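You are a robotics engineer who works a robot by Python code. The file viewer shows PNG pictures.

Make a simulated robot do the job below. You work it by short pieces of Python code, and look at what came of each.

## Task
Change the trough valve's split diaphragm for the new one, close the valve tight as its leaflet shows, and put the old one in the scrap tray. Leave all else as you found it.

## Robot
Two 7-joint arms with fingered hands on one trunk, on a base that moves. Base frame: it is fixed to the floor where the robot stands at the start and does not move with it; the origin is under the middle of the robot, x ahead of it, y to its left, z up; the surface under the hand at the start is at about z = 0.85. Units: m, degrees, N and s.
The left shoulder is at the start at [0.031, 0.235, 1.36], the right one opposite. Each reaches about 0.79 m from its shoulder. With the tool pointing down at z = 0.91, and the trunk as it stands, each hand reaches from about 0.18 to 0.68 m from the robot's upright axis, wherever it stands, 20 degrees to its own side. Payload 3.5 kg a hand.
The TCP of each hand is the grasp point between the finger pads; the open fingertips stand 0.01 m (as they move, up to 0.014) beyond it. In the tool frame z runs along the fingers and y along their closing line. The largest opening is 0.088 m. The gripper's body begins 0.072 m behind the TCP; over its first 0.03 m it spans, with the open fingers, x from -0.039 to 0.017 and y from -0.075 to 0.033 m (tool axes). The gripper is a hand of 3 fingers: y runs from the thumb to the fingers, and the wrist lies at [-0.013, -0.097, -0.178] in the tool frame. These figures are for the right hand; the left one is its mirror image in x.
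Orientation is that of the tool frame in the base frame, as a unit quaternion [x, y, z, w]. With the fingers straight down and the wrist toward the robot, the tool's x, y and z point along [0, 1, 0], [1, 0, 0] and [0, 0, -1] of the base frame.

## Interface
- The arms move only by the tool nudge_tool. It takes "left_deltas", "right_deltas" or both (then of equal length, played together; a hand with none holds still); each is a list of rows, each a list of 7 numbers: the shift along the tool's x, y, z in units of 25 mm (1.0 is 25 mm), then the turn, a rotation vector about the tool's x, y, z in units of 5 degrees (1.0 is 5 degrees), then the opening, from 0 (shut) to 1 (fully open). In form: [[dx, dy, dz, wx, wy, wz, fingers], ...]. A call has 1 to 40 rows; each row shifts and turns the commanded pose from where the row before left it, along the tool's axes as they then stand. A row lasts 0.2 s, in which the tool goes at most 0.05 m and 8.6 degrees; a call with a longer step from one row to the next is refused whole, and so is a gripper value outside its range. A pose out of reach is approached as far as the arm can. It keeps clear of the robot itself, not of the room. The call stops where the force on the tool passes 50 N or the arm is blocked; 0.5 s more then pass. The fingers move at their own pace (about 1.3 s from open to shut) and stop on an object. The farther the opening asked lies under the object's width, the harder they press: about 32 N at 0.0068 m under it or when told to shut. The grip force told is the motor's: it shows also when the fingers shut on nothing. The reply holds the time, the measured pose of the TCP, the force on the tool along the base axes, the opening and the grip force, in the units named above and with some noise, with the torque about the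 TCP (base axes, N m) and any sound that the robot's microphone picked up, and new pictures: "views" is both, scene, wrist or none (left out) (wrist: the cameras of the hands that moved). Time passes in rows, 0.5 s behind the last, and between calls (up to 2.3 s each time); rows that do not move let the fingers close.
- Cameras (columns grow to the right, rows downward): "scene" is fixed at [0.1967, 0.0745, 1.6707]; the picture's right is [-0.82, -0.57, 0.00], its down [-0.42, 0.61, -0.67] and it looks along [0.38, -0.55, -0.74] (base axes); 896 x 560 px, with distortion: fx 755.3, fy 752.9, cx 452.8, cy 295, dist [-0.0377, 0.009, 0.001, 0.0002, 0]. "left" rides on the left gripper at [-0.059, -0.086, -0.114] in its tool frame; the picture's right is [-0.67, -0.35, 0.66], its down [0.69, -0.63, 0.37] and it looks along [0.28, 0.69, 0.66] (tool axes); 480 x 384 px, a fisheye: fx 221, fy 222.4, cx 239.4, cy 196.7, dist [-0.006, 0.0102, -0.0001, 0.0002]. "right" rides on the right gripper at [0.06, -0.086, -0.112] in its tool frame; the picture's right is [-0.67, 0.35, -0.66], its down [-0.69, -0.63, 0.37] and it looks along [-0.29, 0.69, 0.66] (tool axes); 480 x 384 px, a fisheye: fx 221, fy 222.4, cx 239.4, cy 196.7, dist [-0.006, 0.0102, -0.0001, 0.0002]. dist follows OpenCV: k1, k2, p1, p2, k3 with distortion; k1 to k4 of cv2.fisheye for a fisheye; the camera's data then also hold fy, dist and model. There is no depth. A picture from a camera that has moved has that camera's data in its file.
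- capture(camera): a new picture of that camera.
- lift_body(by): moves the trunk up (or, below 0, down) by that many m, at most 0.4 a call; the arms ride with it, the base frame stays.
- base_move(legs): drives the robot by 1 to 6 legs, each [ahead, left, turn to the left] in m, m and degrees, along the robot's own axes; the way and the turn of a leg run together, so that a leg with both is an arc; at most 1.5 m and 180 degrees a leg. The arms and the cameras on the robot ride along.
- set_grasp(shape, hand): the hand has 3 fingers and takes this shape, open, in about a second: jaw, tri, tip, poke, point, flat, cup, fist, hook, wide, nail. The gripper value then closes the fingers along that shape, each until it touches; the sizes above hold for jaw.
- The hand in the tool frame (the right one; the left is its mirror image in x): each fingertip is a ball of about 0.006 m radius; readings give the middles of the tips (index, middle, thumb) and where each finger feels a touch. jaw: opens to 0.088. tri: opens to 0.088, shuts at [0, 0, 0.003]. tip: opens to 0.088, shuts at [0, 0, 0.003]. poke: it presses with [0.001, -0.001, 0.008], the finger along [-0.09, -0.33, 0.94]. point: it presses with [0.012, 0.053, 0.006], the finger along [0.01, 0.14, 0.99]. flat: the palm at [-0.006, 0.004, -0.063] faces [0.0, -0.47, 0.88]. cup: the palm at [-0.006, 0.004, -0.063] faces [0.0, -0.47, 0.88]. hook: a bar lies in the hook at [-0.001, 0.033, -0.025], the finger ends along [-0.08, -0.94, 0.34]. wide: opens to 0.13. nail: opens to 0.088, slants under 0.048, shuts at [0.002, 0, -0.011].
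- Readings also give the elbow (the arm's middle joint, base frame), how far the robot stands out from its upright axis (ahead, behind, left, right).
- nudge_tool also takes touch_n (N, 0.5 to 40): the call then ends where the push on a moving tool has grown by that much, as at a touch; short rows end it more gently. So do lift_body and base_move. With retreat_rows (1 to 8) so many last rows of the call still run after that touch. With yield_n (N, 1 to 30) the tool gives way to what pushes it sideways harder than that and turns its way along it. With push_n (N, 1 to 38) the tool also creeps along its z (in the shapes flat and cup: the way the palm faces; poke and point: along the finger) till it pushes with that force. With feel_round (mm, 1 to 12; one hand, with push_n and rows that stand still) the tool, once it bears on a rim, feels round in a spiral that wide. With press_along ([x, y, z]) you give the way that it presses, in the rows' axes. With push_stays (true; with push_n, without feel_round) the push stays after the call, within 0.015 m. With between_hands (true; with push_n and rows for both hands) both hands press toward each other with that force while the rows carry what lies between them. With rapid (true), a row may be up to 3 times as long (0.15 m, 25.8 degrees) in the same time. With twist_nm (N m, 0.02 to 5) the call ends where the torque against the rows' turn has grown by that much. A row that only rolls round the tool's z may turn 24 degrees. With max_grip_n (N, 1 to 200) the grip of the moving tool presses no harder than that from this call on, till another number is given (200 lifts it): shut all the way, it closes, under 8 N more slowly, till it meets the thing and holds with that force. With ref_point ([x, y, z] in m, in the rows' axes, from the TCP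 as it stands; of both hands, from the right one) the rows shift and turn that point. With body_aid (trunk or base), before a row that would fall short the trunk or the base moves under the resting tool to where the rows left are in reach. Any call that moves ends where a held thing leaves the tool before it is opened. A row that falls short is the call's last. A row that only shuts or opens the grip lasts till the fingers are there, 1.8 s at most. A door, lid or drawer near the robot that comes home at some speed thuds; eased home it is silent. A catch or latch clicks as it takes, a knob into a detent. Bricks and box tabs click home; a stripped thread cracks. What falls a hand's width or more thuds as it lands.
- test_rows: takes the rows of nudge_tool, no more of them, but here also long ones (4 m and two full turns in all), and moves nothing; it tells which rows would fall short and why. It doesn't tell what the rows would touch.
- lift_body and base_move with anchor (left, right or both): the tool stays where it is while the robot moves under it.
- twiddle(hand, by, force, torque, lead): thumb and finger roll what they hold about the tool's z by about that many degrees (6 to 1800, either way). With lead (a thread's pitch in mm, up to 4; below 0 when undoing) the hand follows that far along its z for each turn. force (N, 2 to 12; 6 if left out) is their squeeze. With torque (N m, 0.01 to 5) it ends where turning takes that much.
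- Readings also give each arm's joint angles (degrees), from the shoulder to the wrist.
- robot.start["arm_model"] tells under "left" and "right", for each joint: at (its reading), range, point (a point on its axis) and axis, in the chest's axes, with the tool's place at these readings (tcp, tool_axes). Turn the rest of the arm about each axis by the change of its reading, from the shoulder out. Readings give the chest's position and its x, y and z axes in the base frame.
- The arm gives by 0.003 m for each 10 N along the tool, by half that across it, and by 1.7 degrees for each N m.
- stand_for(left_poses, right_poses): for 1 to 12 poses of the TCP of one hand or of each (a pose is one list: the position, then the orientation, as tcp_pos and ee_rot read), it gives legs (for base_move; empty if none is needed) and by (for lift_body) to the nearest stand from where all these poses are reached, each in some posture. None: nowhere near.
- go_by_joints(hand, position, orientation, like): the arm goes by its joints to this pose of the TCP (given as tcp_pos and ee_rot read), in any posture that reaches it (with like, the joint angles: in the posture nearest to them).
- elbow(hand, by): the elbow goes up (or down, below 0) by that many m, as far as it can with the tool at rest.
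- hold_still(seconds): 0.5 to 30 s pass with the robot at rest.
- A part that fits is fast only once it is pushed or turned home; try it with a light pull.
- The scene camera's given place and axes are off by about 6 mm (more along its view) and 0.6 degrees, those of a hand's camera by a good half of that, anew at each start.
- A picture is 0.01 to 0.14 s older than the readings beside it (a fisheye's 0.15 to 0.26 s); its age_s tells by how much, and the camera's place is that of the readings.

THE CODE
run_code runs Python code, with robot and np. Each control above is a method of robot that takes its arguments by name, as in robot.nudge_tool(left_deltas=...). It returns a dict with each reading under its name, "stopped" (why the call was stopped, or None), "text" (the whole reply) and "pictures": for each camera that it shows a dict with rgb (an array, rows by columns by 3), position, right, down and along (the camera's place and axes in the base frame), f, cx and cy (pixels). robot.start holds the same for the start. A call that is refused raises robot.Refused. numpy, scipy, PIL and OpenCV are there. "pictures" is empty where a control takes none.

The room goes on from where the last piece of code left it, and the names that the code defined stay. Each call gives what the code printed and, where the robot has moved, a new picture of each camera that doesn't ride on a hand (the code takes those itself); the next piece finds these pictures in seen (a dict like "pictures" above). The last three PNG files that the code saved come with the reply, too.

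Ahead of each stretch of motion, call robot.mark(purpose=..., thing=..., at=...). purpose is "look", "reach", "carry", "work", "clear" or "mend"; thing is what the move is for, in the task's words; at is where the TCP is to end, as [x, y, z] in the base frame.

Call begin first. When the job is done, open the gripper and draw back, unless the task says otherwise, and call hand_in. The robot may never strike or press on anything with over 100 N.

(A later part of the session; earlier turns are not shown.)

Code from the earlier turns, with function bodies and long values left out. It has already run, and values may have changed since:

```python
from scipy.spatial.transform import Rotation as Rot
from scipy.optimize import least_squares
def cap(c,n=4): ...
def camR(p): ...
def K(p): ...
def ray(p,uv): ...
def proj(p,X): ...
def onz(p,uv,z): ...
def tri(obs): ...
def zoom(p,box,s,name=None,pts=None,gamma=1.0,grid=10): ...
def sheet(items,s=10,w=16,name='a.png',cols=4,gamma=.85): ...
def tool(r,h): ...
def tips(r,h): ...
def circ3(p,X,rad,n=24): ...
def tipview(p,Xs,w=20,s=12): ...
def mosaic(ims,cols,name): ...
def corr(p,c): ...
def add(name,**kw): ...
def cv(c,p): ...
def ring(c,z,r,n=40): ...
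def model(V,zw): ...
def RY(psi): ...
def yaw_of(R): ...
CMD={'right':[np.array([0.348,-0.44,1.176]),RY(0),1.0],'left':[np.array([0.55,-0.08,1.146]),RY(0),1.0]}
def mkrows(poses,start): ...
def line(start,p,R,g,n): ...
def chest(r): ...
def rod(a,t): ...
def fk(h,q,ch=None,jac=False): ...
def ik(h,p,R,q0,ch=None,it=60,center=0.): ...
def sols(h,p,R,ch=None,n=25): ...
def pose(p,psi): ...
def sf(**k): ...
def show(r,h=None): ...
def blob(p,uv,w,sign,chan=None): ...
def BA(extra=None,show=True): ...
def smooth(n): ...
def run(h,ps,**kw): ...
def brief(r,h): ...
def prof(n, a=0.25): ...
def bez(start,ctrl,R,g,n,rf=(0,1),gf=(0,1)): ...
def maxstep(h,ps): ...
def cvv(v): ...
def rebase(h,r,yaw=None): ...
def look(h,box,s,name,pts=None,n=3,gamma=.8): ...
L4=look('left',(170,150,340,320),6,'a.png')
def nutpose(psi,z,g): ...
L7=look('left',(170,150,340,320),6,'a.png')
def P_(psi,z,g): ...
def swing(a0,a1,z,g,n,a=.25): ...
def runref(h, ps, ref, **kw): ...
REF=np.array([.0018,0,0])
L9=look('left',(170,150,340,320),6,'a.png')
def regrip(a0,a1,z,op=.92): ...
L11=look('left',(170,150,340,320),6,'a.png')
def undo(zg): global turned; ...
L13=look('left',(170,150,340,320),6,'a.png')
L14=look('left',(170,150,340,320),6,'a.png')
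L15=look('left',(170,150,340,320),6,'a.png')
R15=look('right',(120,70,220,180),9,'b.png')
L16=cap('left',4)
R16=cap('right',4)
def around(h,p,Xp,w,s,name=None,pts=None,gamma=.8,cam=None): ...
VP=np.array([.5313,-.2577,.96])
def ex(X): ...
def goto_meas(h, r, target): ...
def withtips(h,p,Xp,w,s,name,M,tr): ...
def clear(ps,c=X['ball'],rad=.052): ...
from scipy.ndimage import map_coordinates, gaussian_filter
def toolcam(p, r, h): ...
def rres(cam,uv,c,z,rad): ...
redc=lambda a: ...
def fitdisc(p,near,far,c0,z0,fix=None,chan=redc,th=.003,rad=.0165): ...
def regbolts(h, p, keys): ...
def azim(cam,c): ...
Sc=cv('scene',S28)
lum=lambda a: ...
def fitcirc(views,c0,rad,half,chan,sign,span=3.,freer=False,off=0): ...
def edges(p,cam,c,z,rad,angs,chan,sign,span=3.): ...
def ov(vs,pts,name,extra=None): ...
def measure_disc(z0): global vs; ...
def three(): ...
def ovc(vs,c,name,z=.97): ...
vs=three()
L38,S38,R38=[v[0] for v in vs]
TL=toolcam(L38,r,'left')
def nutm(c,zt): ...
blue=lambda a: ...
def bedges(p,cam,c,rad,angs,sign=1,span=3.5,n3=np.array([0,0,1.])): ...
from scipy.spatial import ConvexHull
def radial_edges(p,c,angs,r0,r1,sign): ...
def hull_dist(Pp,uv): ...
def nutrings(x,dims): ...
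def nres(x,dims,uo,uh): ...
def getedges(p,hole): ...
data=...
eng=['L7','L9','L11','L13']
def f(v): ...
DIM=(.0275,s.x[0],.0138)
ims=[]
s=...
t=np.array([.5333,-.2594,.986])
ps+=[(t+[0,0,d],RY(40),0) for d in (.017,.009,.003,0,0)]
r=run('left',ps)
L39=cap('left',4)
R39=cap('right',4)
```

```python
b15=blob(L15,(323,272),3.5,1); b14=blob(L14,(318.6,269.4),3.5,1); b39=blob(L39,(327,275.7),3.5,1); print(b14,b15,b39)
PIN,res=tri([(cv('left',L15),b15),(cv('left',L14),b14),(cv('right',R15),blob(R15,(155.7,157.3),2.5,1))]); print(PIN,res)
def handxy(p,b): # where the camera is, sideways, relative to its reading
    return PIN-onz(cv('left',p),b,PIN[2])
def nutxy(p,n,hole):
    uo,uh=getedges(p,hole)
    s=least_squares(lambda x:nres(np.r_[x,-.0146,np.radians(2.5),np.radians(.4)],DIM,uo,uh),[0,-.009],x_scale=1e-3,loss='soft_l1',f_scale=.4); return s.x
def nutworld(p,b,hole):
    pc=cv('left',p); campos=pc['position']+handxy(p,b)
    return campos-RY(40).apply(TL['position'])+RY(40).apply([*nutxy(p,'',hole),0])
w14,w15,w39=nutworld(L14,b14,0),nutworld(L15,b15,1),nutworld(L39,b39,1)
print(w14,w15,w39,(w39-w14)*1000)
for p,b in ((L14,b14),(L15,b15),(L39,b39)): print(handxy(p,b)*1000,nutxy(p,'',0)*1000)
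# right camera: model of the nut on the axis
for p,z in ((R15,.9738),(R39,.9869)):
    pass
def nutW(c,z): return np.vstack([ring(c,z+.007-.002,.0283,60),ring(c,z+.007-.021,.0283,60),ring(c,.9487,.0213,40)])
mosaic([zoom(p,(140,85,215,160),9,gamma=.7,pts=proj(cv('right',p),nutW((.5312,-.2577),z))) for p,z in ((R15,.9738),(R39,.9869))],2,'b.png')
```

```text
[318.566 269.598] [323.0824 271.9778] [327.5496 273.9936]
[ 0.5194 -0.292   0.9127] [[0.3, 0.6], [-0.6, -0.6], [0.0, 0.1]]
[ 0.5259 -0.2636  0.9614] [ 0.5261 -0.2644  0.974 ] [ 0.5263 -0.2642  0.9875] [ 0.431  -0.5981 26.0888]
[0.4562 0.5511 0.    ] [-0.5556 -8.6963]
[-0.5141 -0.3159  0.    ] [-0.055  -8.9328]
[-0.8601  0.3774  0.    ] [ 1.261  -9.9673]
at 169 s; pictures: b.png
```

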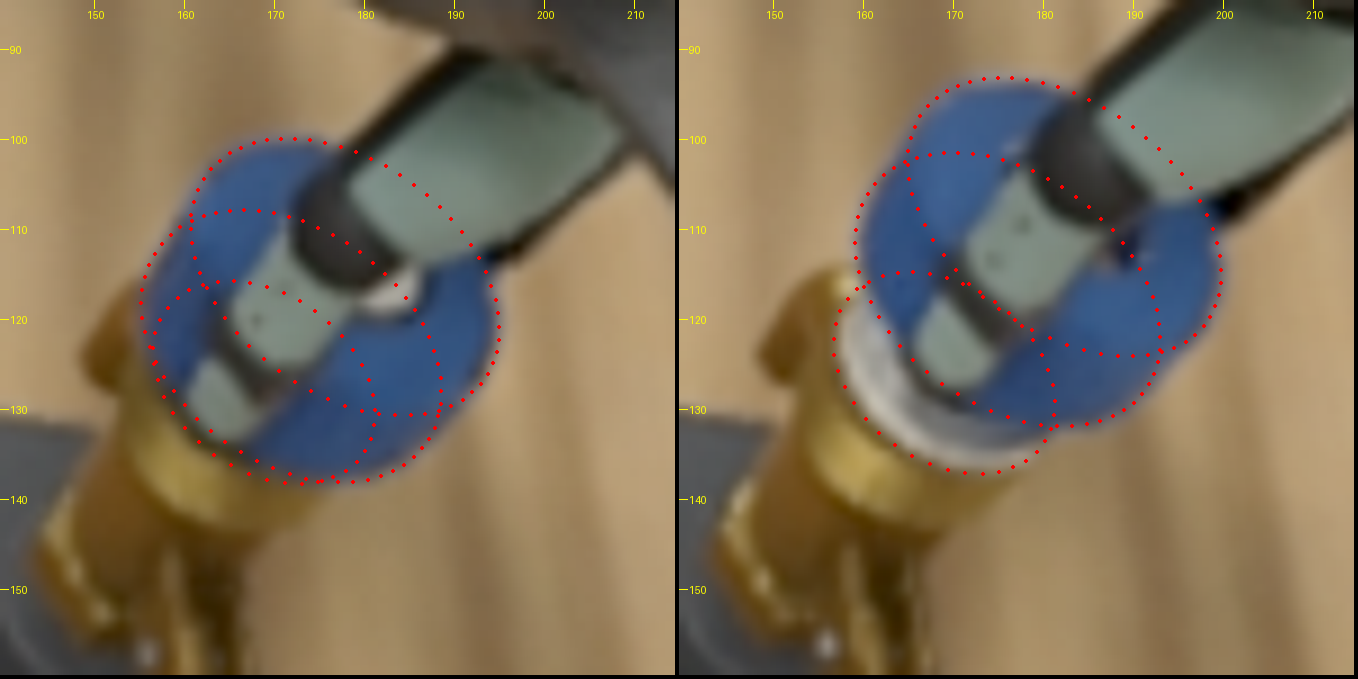

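```python
c=CMD['left']; p0=c[0]+[-.0003,.0003,0]
zs=np.r_[np.arange(.9835,.9725,-.002),np.arange(.970,.9605,-.003),np.arange(.959,.9535,-.001)]
r=run('left',[(np.array([p0[0],p0[1],z]),c[1],0) for z in zs],touch_n=4); brief(r,'left')
L40=cap('left',4); R40=cap('right',4)
mosaic([zoom(p,(205,195,340,300),7,gamma=.7) for p in (L14,L40)],2,'a.png')
mosaic([zoom(p,(140,85,215,160),9,gamma=.7,pts=proj(cv('right',p),nutW((.5312,-.2577),z))) for p,z in ((R40,r['left_tcp_pos'][2]),)],2,'b.png')
```

```text
t 172.3 stopped: stopped in row 15 (left hand): the force on the tool changed by as much as was asked; the commanded pose now lies on the row's line, as far along as the tool got | p [ 0.5358 -0.2596  0.9573] yaw 39.9 tilt [ 0.01 -0.26] err [ 2.8 -0.5  3.3] F [4.0, -1.7, -1.0] M [0.05, -0.05, 0.06] gap 0.0368 grip 32.0
    left_fingertips: [[-0.0055, 0.0257, 0.0032], [0.0106, 0.0272, 0.0033], [-0.0013, -0.0323, 0.003]]
    left_touch: [[-0.0035, 0.0233, 0.0027], [0.0085, 0.024, 0.003], [-0.0018, -0.0284, 0.0029]]
    left joints allow a turn about the tool's z of: [100.0, -30.0]
    stopped in row 15 (left hand): the force on the tool changed by as much as was asked; the commanded pose now lies on the row's line, as far along as the tool got
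at 172 s; pictures: scene, a.png, b.png
```

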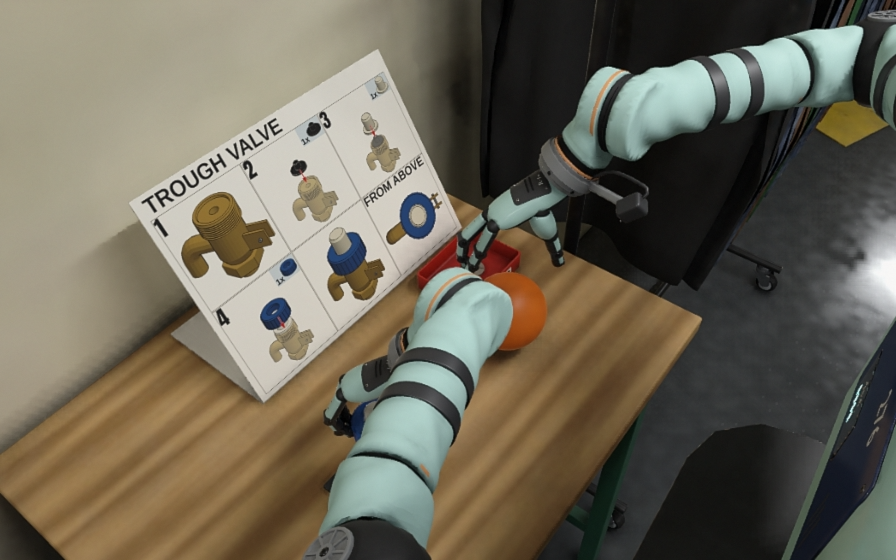

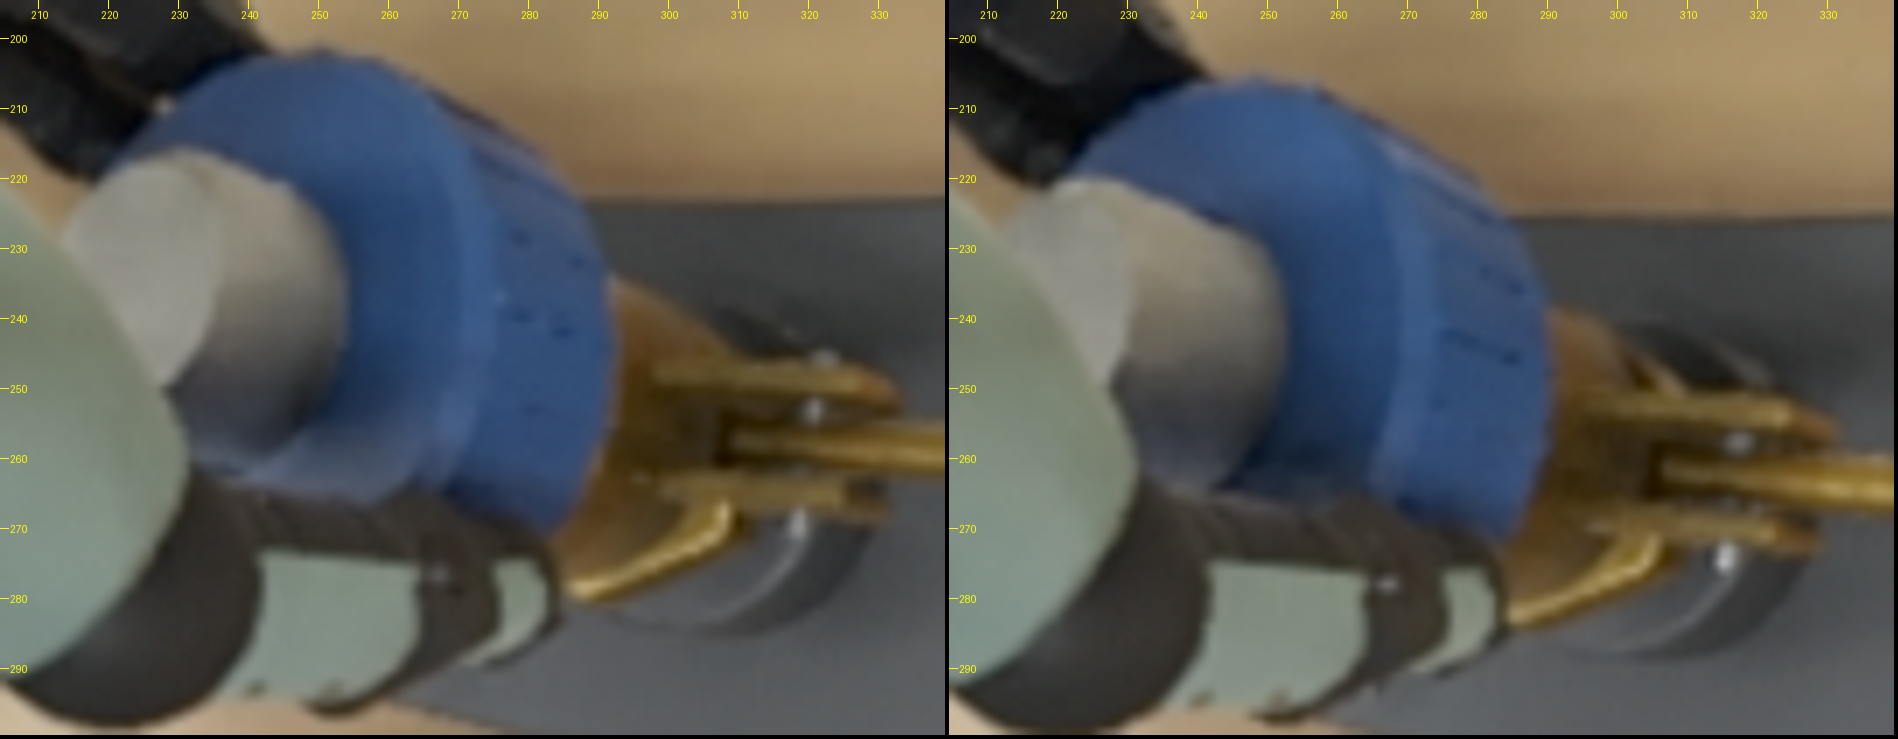

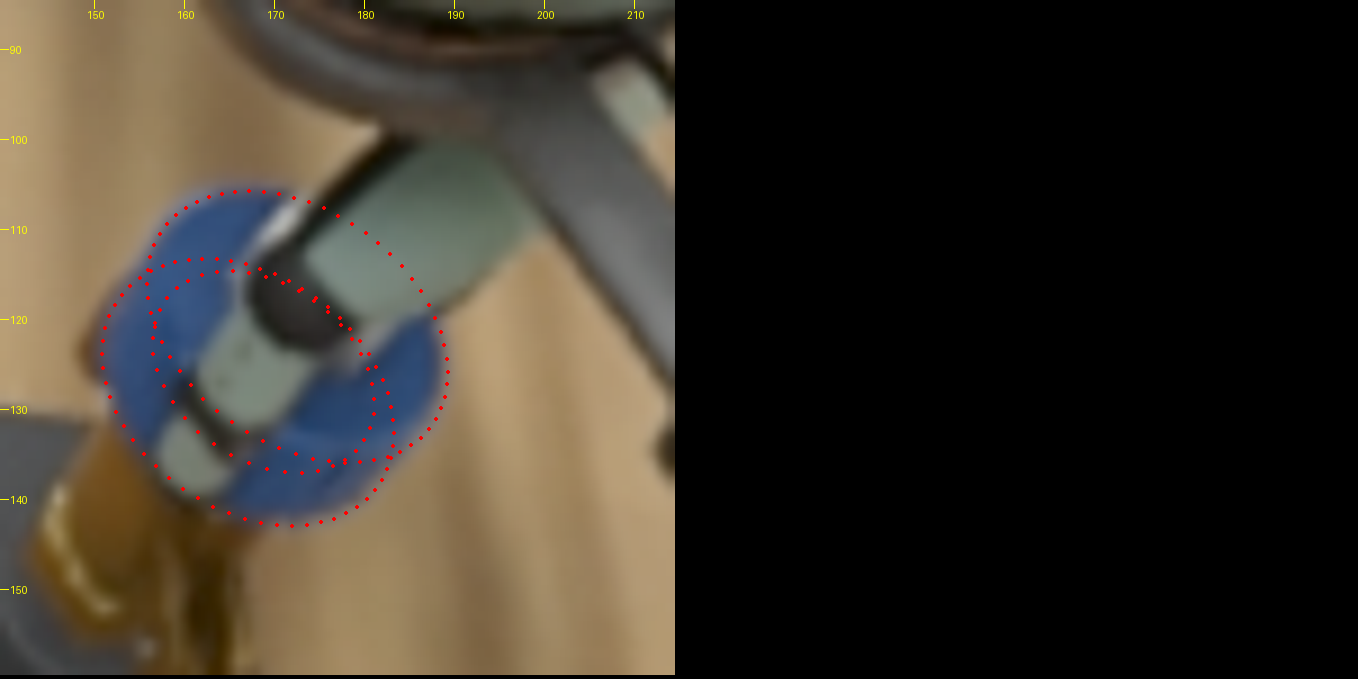

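```python
CMD['left'][0][2]=.9570
REF1=np.array([.003,-.0026,0]); c=CMD['left']; A0=(c[0]+c[1].apply(REF1))[:2]+[.0008,-.0002]; print(A0)
A1=np.array([.5305,-.2578])
robot.mark(purpose='work',thing='screw the blue ring nut tight',at=[.5312,-.2577,.953])
def Q_(psi,xy,z,g=0.): return (np.array([xy[0],xy[1],z]),RY(psi),g)
ps=[Q_(40,A0,.9555)]+[Q_(40-60*f,A0+(A1-A0)*f*.6,.9553-.0003*f) for f in prof(9,.2)]; ps+=[ps[-1]]*2
r=runref('left',ps,REF1,twist_nm=.35); brief(r,'left')
L41=cap('left',3); R41=cap('right',4)
zoom(L41,(190,180,340,310),7,'a.png',gamma=.7)
zoom(R41,(135,85,215,165),11,'b.png',gamma=.7,pts=proj(cv('right',R41),nutW((.5312,-.2577),.9573)))
```

```text
[ 0.5299 -0.2587]
t 174.8 stopped: None | p [ 0.5326 -0.2635  0.9577] yaw -19.8 tilt [-0.09 -0.07] err [ 0.9 -1.6  2.7] F [-4.7, -4.1, 1.9] M [-0.03, -0.02, 0.06] gap 0.037 grip 31.6
    left_mean force: [-3.87, -4.52, 1.12]
    left_fingertips: [[-0.0038, 0.0252, 0.0032], [0.0091, 0.0272, 0.003], [-0.0012, -0.0315, 0.0026]]
    left_touch: [[-0.0039, 0.0235, 0.0034], [0.0085, 0.024, 0.0024], [-0.0005, -0.0293, 0.0032]]
    left joints allow a turn about the tool's z of: [40.0, -90.0]
at 175 s; pictures: scene, a.png, b.png
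```

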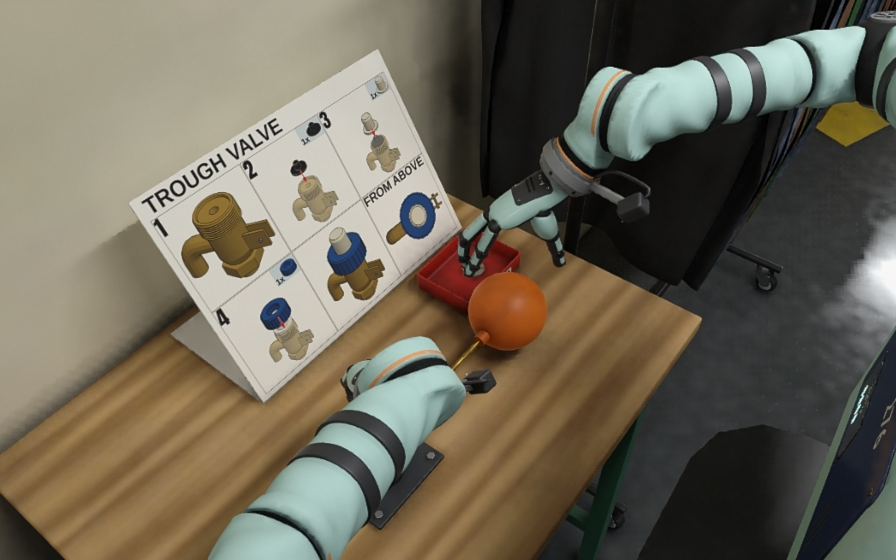

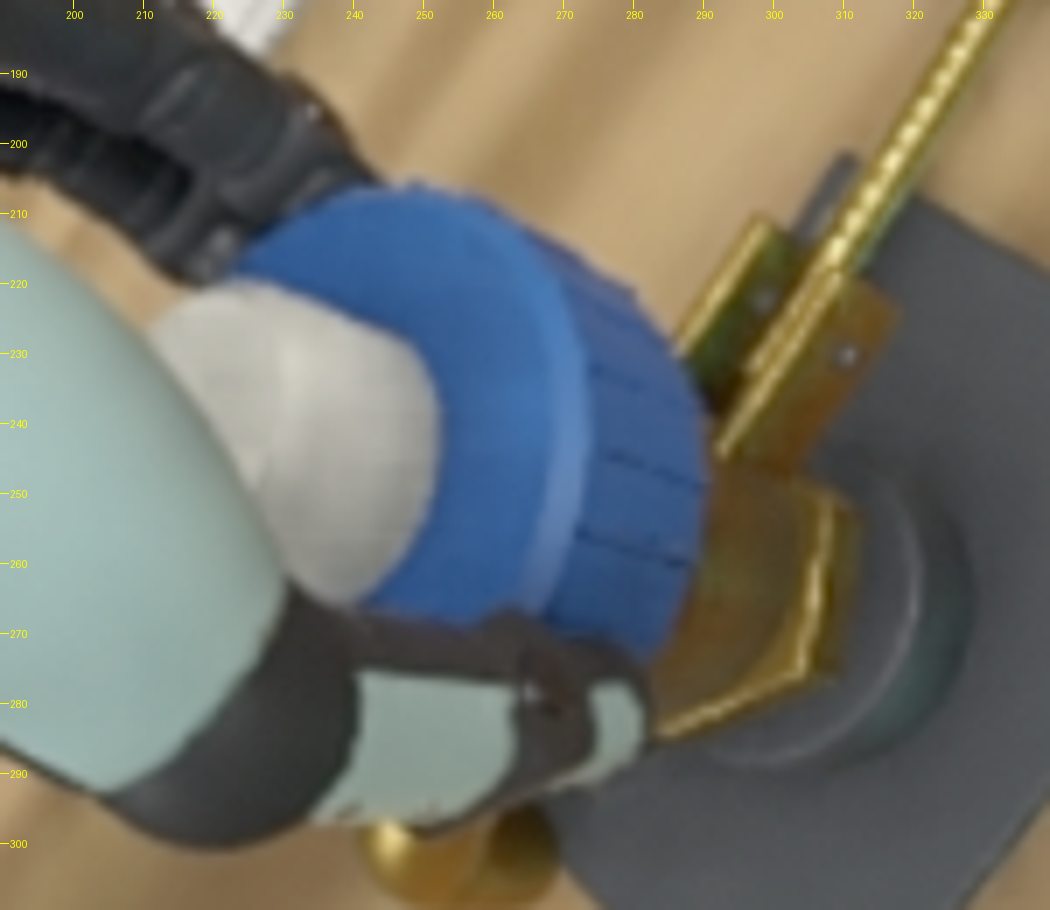

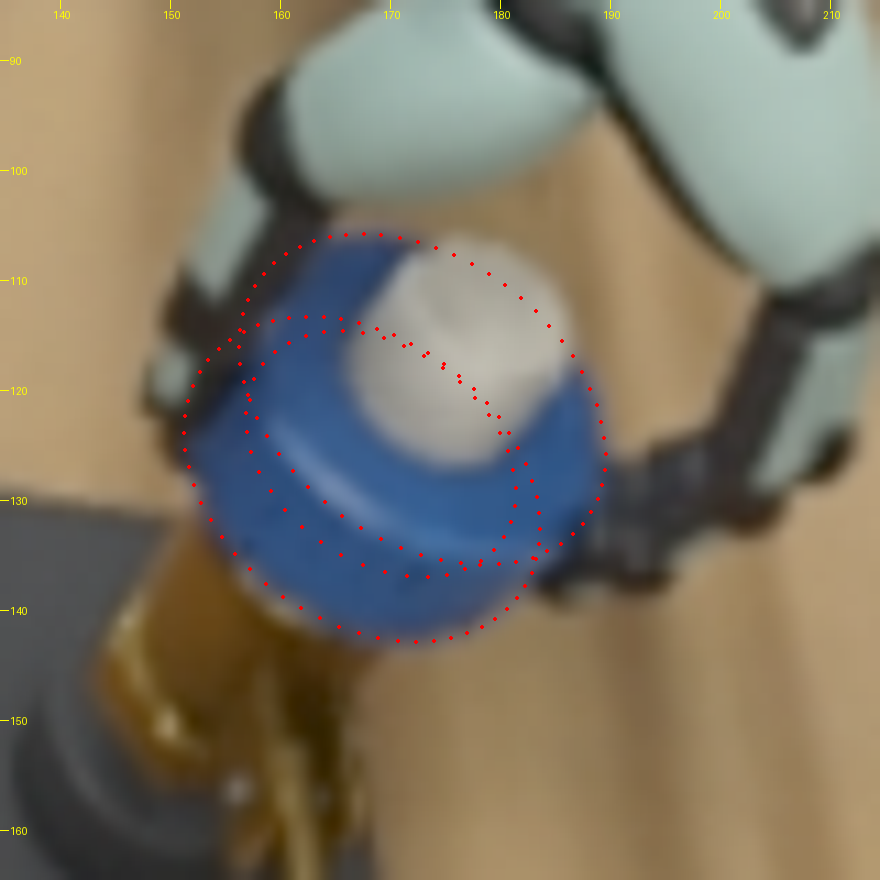

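```python
REF1=np.array([.0039,-.0022,0]); c=CMD['left']; A0=(c[0]+c[1].apply(REF1))[:2]; print(A0)
A1=np.array([.5300,-.2578])
ps=[Q_(-20-100*f,A0+(A1-A0)*min(1,f*3),.955-.0015*min(1,f*3)-.0004*f) for f in prof(14,.15)]; ps+=[ps[-1]]*2
r=runref('left',ps,REF1,twist_nm=.35); brief(r,'left'); back=160
L42=cap('left',3); R42=cap('right',4); S42=cap('scene',3)
mosaic([zoom(p,(195,190,315,300),8,gamma=.7) for p in (L4,L42)],2,'a.png')
around('scene',S42,VP,45,11,'b.png')
```

```text
[ 0.5309 -0.2574]
t 178.1 stopped: None | p [ 0.5256 -0.2579  0.9557] yaw -119.8 tilt [-0.39 -0.13] err [ 0.1 -0.1  2.6] F [-6.9, -1.3, 3.7] M [0.0, -0.01, 0.05] gap 0.0369 grip 32.2
    left_mean force: [-6.3, 0.48, 4.16]
    left_fingertips: [[-0.0042, 0.0267, 0.003], [0.0095, 0.0279, 0.0031], [0.0003, -0.0314, 0.0016]]
    left_touch: [[-0.0031, 0.0234, 0.0037], [0.0083, 0.0249, 0.0027], [0.0011, -0.0292, 0.0017]]
    left joints allow a turn about the tool's z of: [20.0, -40.0]
at 178 s; pictures: scene, a.png, b.png
```

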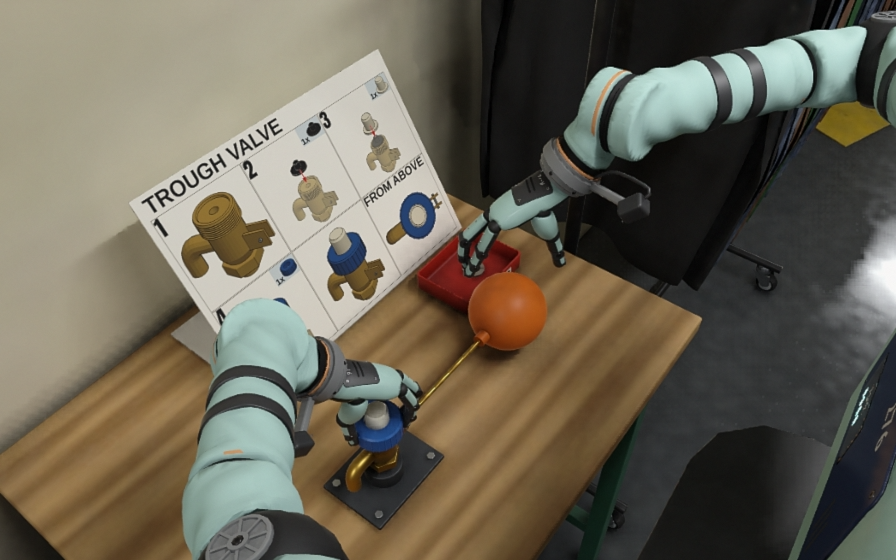

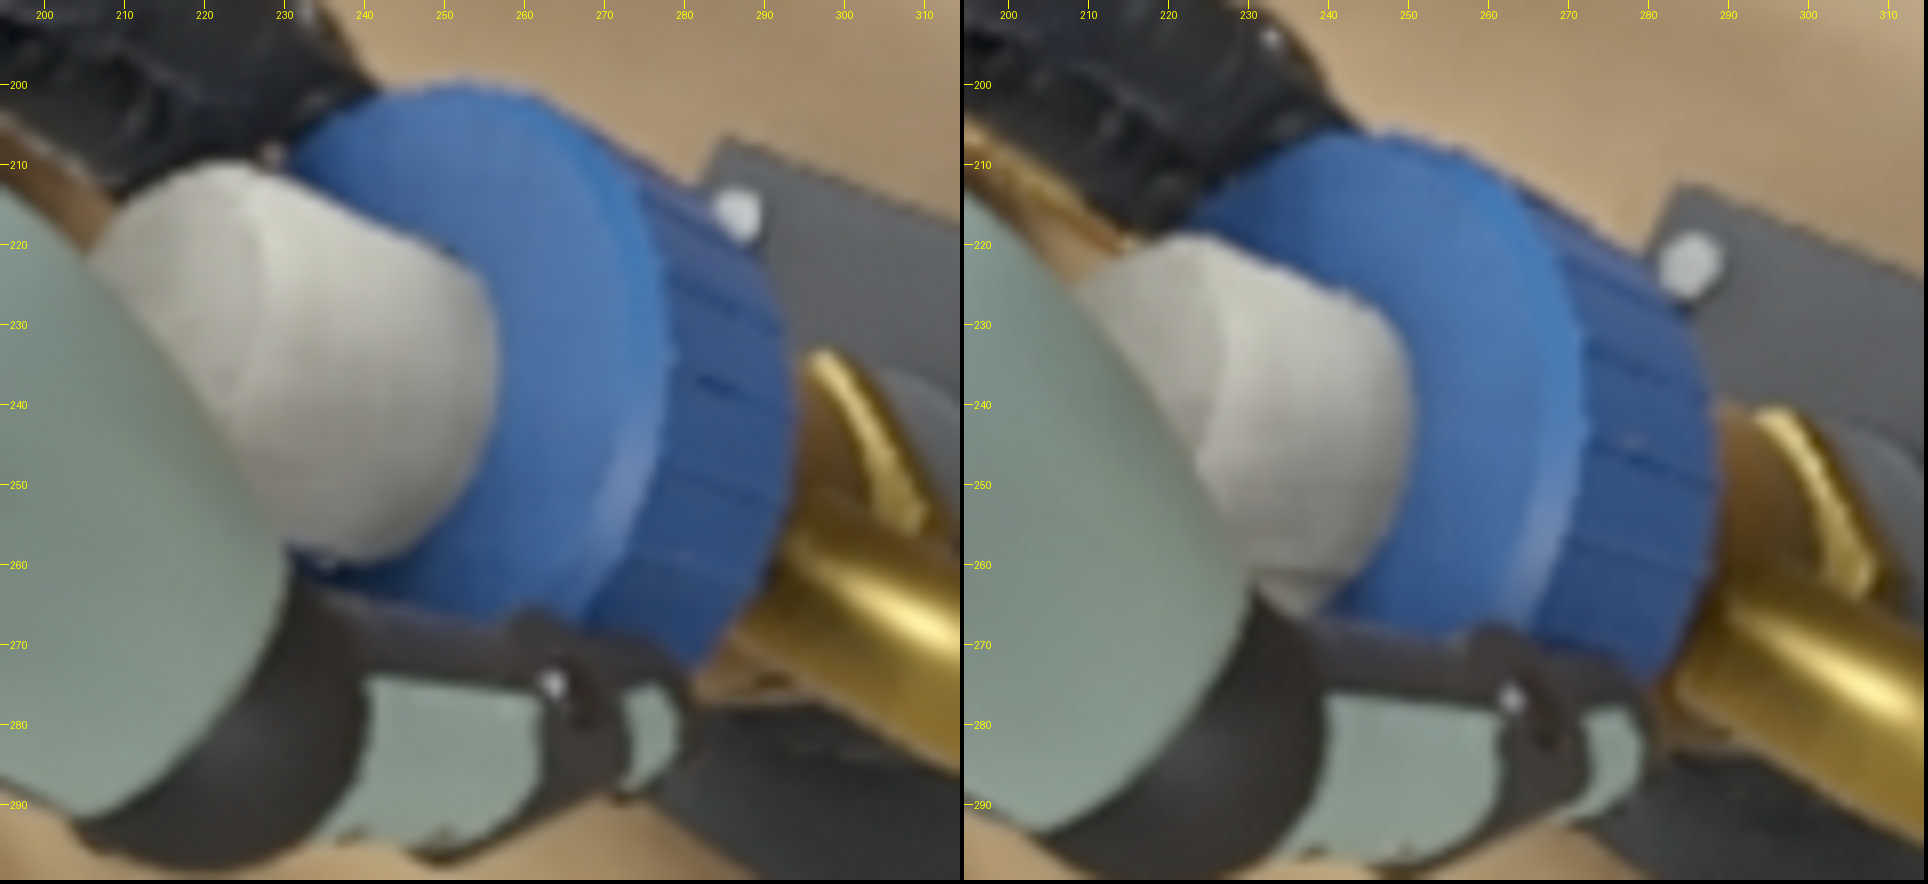

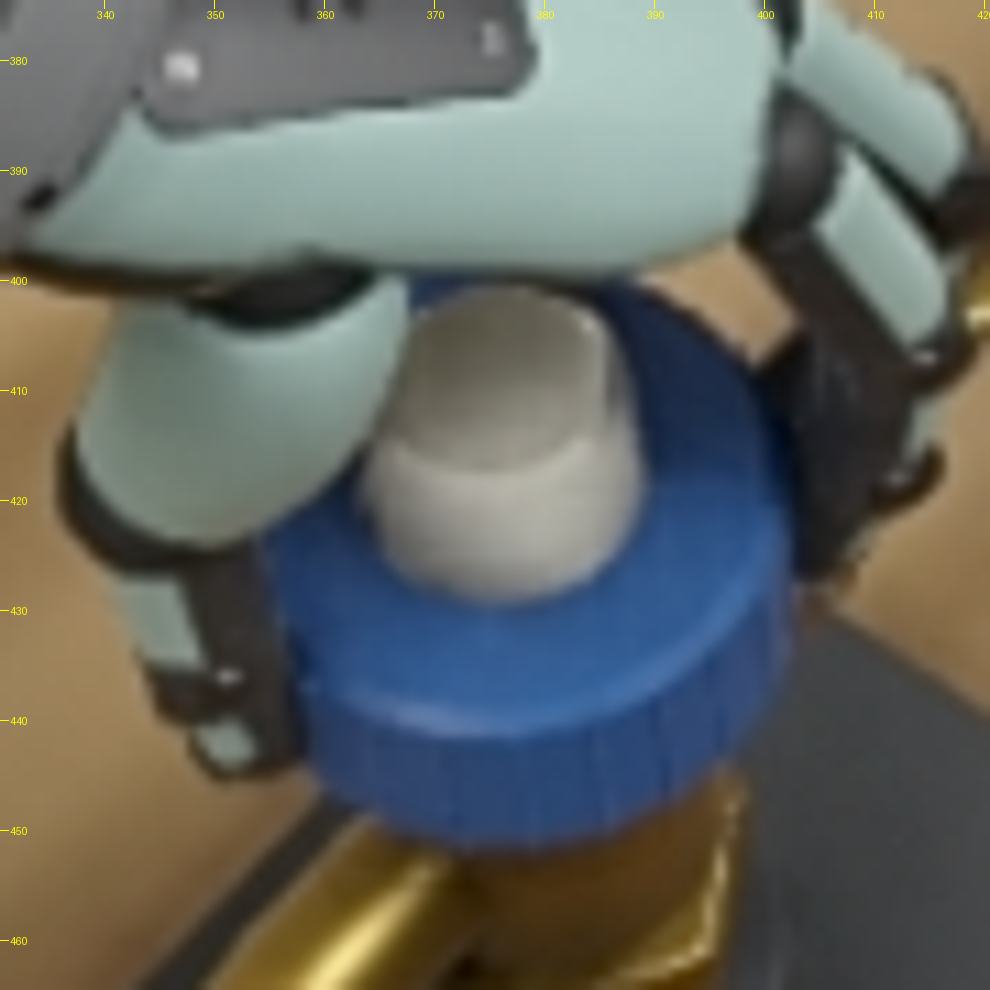

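```python
AXY=np.array([.5301,-.2574])
def tighten(zg,n=13,tw=.3):
    global back
    r=runref('left',regrip(-120,40,zg),REF); brief(r,'left')
    if r['stopped']: return r
    r=runref('left',[P_(34,zg-.0012,0)]+swing(34,-120,zg-.0012,0,n)+[P_(-120,zg-.0012,0)]*2,REF,twist_nm=tw); brief(r,'left')
    back+=40-yaw_of(tool(r,'left')[1]); print(r['left_joint angles'],'back',back)
    return r
pics=[]
for zg in (.9555,.9549):
    r=tighten(zg); pics.append(cap('left',3))
    if r['stopped']: break
mosaic([zoom(p,(195,190,315,300),8,gamma=.7) for p in pics],2,'a.png')
```

```text
t 184.6 stopped: None | p [ 0.5319 -0.2579  0.9556] yaw 39.9 tilt [-0.31  0.15] err [0.6 0.9 0.1] F [-1.4, 0.3, -0.4] M [0.01, 0.04, 0.0] gap 0.043 grip 32.5
    left_mean force: [0.03, 0.79, -0.15]
    left_fingertips: [[-0.0046, 0.0294, 0.0033], [0.0098, 0.0296, 0.0024], [0.0004, -0.0312, 0.0032]]
    left_touch: [[-0.0055, 0.0269, 0.0033], [0.0079, 0.0268, 0.003], [0.0002, -0.0284, 0.0029]]
    left joints allow a turn about the tool's z of: [100.0, -30.0]
t 188.0 stopped: None | p [ 0.5305 -0.2583  0.9548] yaw -120.0 tilt [-0.17 -0.19] err [ 2.  -1.8  0.5] F [-2.2, -4.2, 1.4] M [0.08, -0.04, 0.06] gap 0.0388 grip 31.9
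    left_mean force: [-1.77, -5.03, 0.67]
    left_fingertips: [[-0.0042, 0.029, 0.003], [0.0091, 0.0286, 0.0031], [0.0004, -0.0312, 0.0032]]
    left_touch: [[-0.004, 0.0253, 0.003], [0.0094, 0.0263, 0.0031], [-0.0001, -0.0285, 0.0027]]
    left joints allow a turn about the tool's z of: [10.0, -40.0]
[66.4, 14.3, -77.7, 45.8, 137.9, -77.0, -69.0] back 320.01771492668934
t 195.0 stopped: None | p [ 0.5317 -0.2582  0.9559] yaw 40.4 tilt [-0.46 -0.17] err [0.4 0.6 1. ] F [-1.1, 0.0, 0.3] M [-0.01, 0.03, -0.01] gap 0.0404 grip 31.5
    left_mean force: [-0.05, 0.56, -0.24]
    left_fingertips: [[-0.0042, 0.029, 0.003], [0.0101, 0.0293, 0.0036], [0.0004, -0.0312, 0.0032]]
    left_touch: [[-0.0037, 0.0272, 0.0024], [0.009, 0.0263, 0.0031], [-0.0001, -0.029, 0.0025]]
    left joints allow a turn about the tool's z of: [100.0, -30.0]
t 198.4 stopped: None | p [ 0.53   -0.2583  0.9561] yaw -120.1 tilt [-0.42 -0.24] err [ 1.5 -1.8  2.4] F [-0.6, -2.2, 0.7] M [0.05, -0.04, 0.02] gap 0.0385 grip 32.1
    left_mean force: [-0.38, -2.13, -0.03]
    left_fingertips: [[-0.0042, 0.029, 0.003], [0.0107, 0.029, 0.0025], [0.0004, -0.0312, 0.0032]]
    left_touch: [[-0.0041, 0.0269, 0.0025], [0.0097, 0.0257, 0.0029], [-0.0006, -0.0282, 0.003]]
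    left joints allow a turn about the tool's z of: [10.0, -40.0]
[66.4, 14.1, -77.7, 45.6, 137.9, -77.2, -69.0] back 480.1452914853592
at 198 s; pictures: scene, a.png
```

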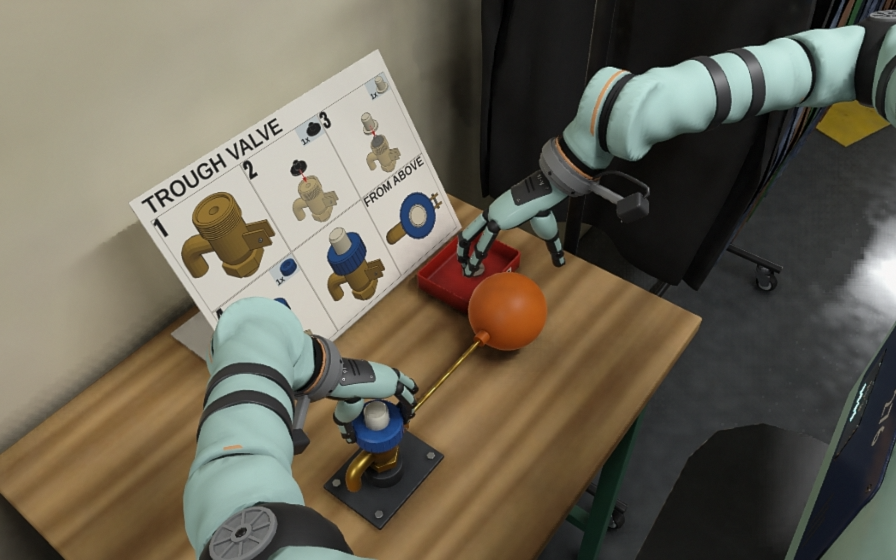

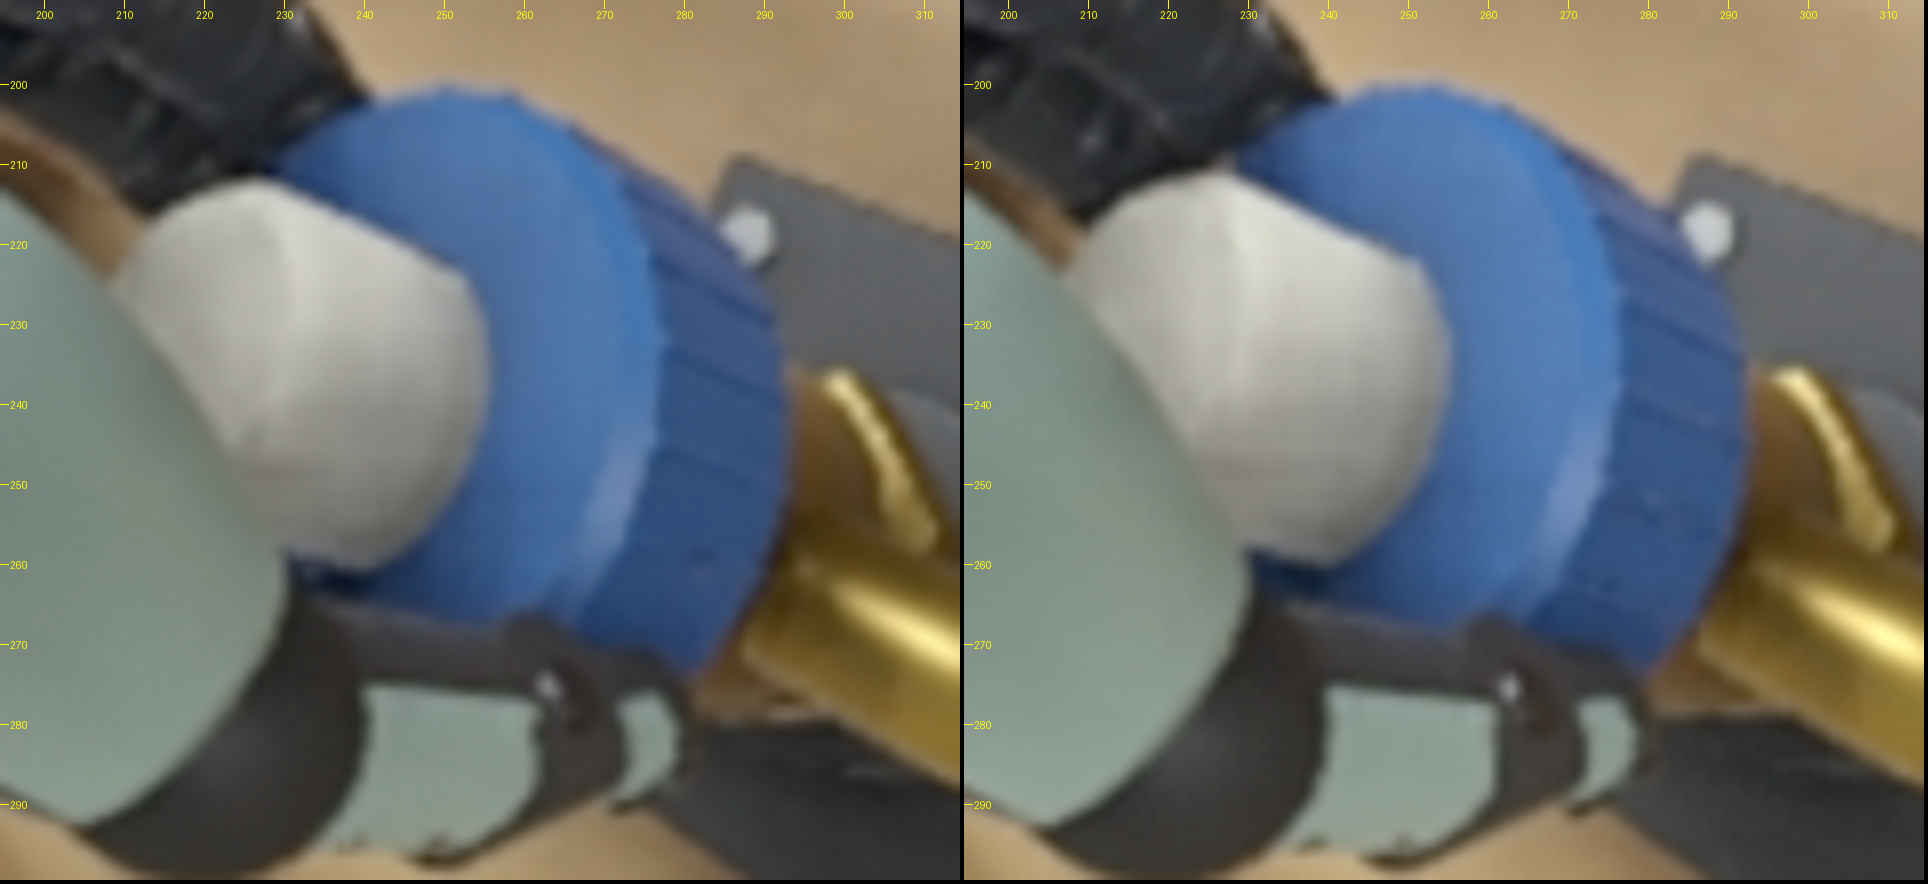

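```python
pics=[]
for zg in (.9542,.9535,.9528):
    r=tighten(zg); pics.append(cap('left',3))
    if r['stopped']: break
mosaic([zoom(p,(195,190,315,300),7,gamma=.7) for p in pics+[L4]],2,'a.png')
```

```text
t 204.5 stopped: None | p [ 0.5303 -0.2608  0.9553] yaw 39.9 tilt [-0.3  -0.11] err [-1.  -2.   1.1] F [-3.4, -4.2, 0.5] M [-0.05, 0.06, -0.02] gap 0.0469 grip 31.9
    left_mean force: [-3.62, -3.89, -0.33]
    left_fingertips: [[-0.0054, 0.031, 0.0056], [0.0088, 0.0311, 0.0024], [-0.0011, -0.029, 0.0027]]
    left_touch: [[-0.0042, 0.0278, 0.0059], [0.0089, 0.0283, 0.0025], [0.0002, -0.0255, 0.0029]]
    left joints allow a turn about the tool's z of: [100.0, -30.0]
t 208.1 stopped: None | p [ 0.531  -0.2547  0.955 ] yaw -119.8 tilt [-0.36 -0.02] err [2.5 1.8 2. ] F [-1.2, 2.4, 1.8] M [0.08, -0.04, 0.03] gap 0.0465 grip 32.0
    left_mean force: [-0.31, 2.54, 1.09]
    left_fingertips: [[-0.0065, 0.0326, 0.0062], [0.0093, 0.0323, 0.0026], [0.0007, -0.0281, 0.002]]
    left_touch: [[-0.0048, 0.0293, 0.006], [0.0094, 0.0289, 0.0026], [0.0002, -0.0248, 0.0021]]
    left joints allow a turn about the tool's z of: [10.0, -40.0]
[66.9, 14.4, -78.9, 45.7, 138.8, -76.5, -69.1] back 639.9411394799927
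t 214.5 stopped: None | p [ 0.5301 -0.2601  0.954 ] yaw 39.9 tilt [-0.62  0.03] err [-1.2 -1.3  0.5] F [-1.9, -3.4, -0.4] M [-0.04, 0.09, -0.01] gap 0.0466 grip 31.8
    left_mean force: [-0.82, -2.15, 0.37]
    left_fingertips: [[-0.0055, 0.0298, 0.0062], [0.0097, 0.0311, 0.004], [-0.0015, -0.0289, 0.003]]
    left_touch: [[-0.0049, 0.0286, 0.0054], [0.0103, 0.0282, 0.0033], [-0.0016, -0.0262, 0.0032]]
    left joints allow a turn about the tool's z of: [100.0, -30.0]
t 218.2 stopped: None | p [ 0.5278 -0.2549  0.9546] yaw -119.5 tilt [-0.28 -0.16] err [-0.7  1.6  2.3] F [-4.9, 4.7, -0.4] M [0.02, -0.04, 0.03] gap 0.0463 grip 32.1
    left_mean force: [-4.29, 4.16, 0.41]
    left_fingertips: [[-0.0072, 0.0304, 0.0061], [0.0085, 0.0319, 0.0039], [0.0052, -0.0282, 0.0022]]
    left_touch: [[-0.0058, 0.0279, 0.0053], [0.0082, 0.0291, 0.0045], [0.0054, -0.025, 0.0022]]
    left joints allow a turn about the tool's z of: [10.0, -170.0]
[89.1, 5.7, -141.3, 45.5, -0.5, 62.6, 43.8] back 799.4861886804104
t 224.6 stopped: None | p [ 0.5342 -0.26    0.9551] yaw 40.1 tilt [-0.26 -0.01] err [ 2.9 -1.2  2.3] F [0.3, -0.5, 0.4] M [0.01, 0.05, 0.01] gap 0.044 grip 32.1
    left_mean force: [0.64, -0.18, -0.08]
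    left_fingertips: [[-0.0052, 0.0276, 0.0034], [0.0091, 0.0282, 0.0031], [-0.0009, -0.032, 0.0036]]
    left_touch: [[-0.0036, 0.0238, 0.0023], [0.0095, 0.025, 0.0025], [0.0002, -0.0286, 0.0026]]
    left joints allow a turn about the tool's z of: [170.0, -30.0]
t 228.0 stopped: None | p [ 0.5282 -0.2569  0.9531] yaw -119.8 tilt [-0.47  0.01] err [-0.3 -0.4  1.5] F [-4.2, -5.5, 0.3] M [0.13, -0.07, 0.0] gap 0.0386 grip 31.3
    left_mean force: [-3.24, -4.05, -0.25]
    left_fingertips: [[-0.006, 0.0272, 0.0031], [0.0086, 0.0281, 0.0034], [0.0007, -0.0319, 0.003]]
    left_touch: [[-0.0043, 0.0249, 0.0036], [0.0077, 0.0262, 0.0032], [0.0021, -0.0293, 0.0016]]
    left joints allow a turn about the tool's z of: [10.0, -190.0]
[84.5, 9.8, -126.4, 45.3, -20.7, 62.0, 52.3] back 959.2522945659402
at 228 s; pictures: scene, a.png
```

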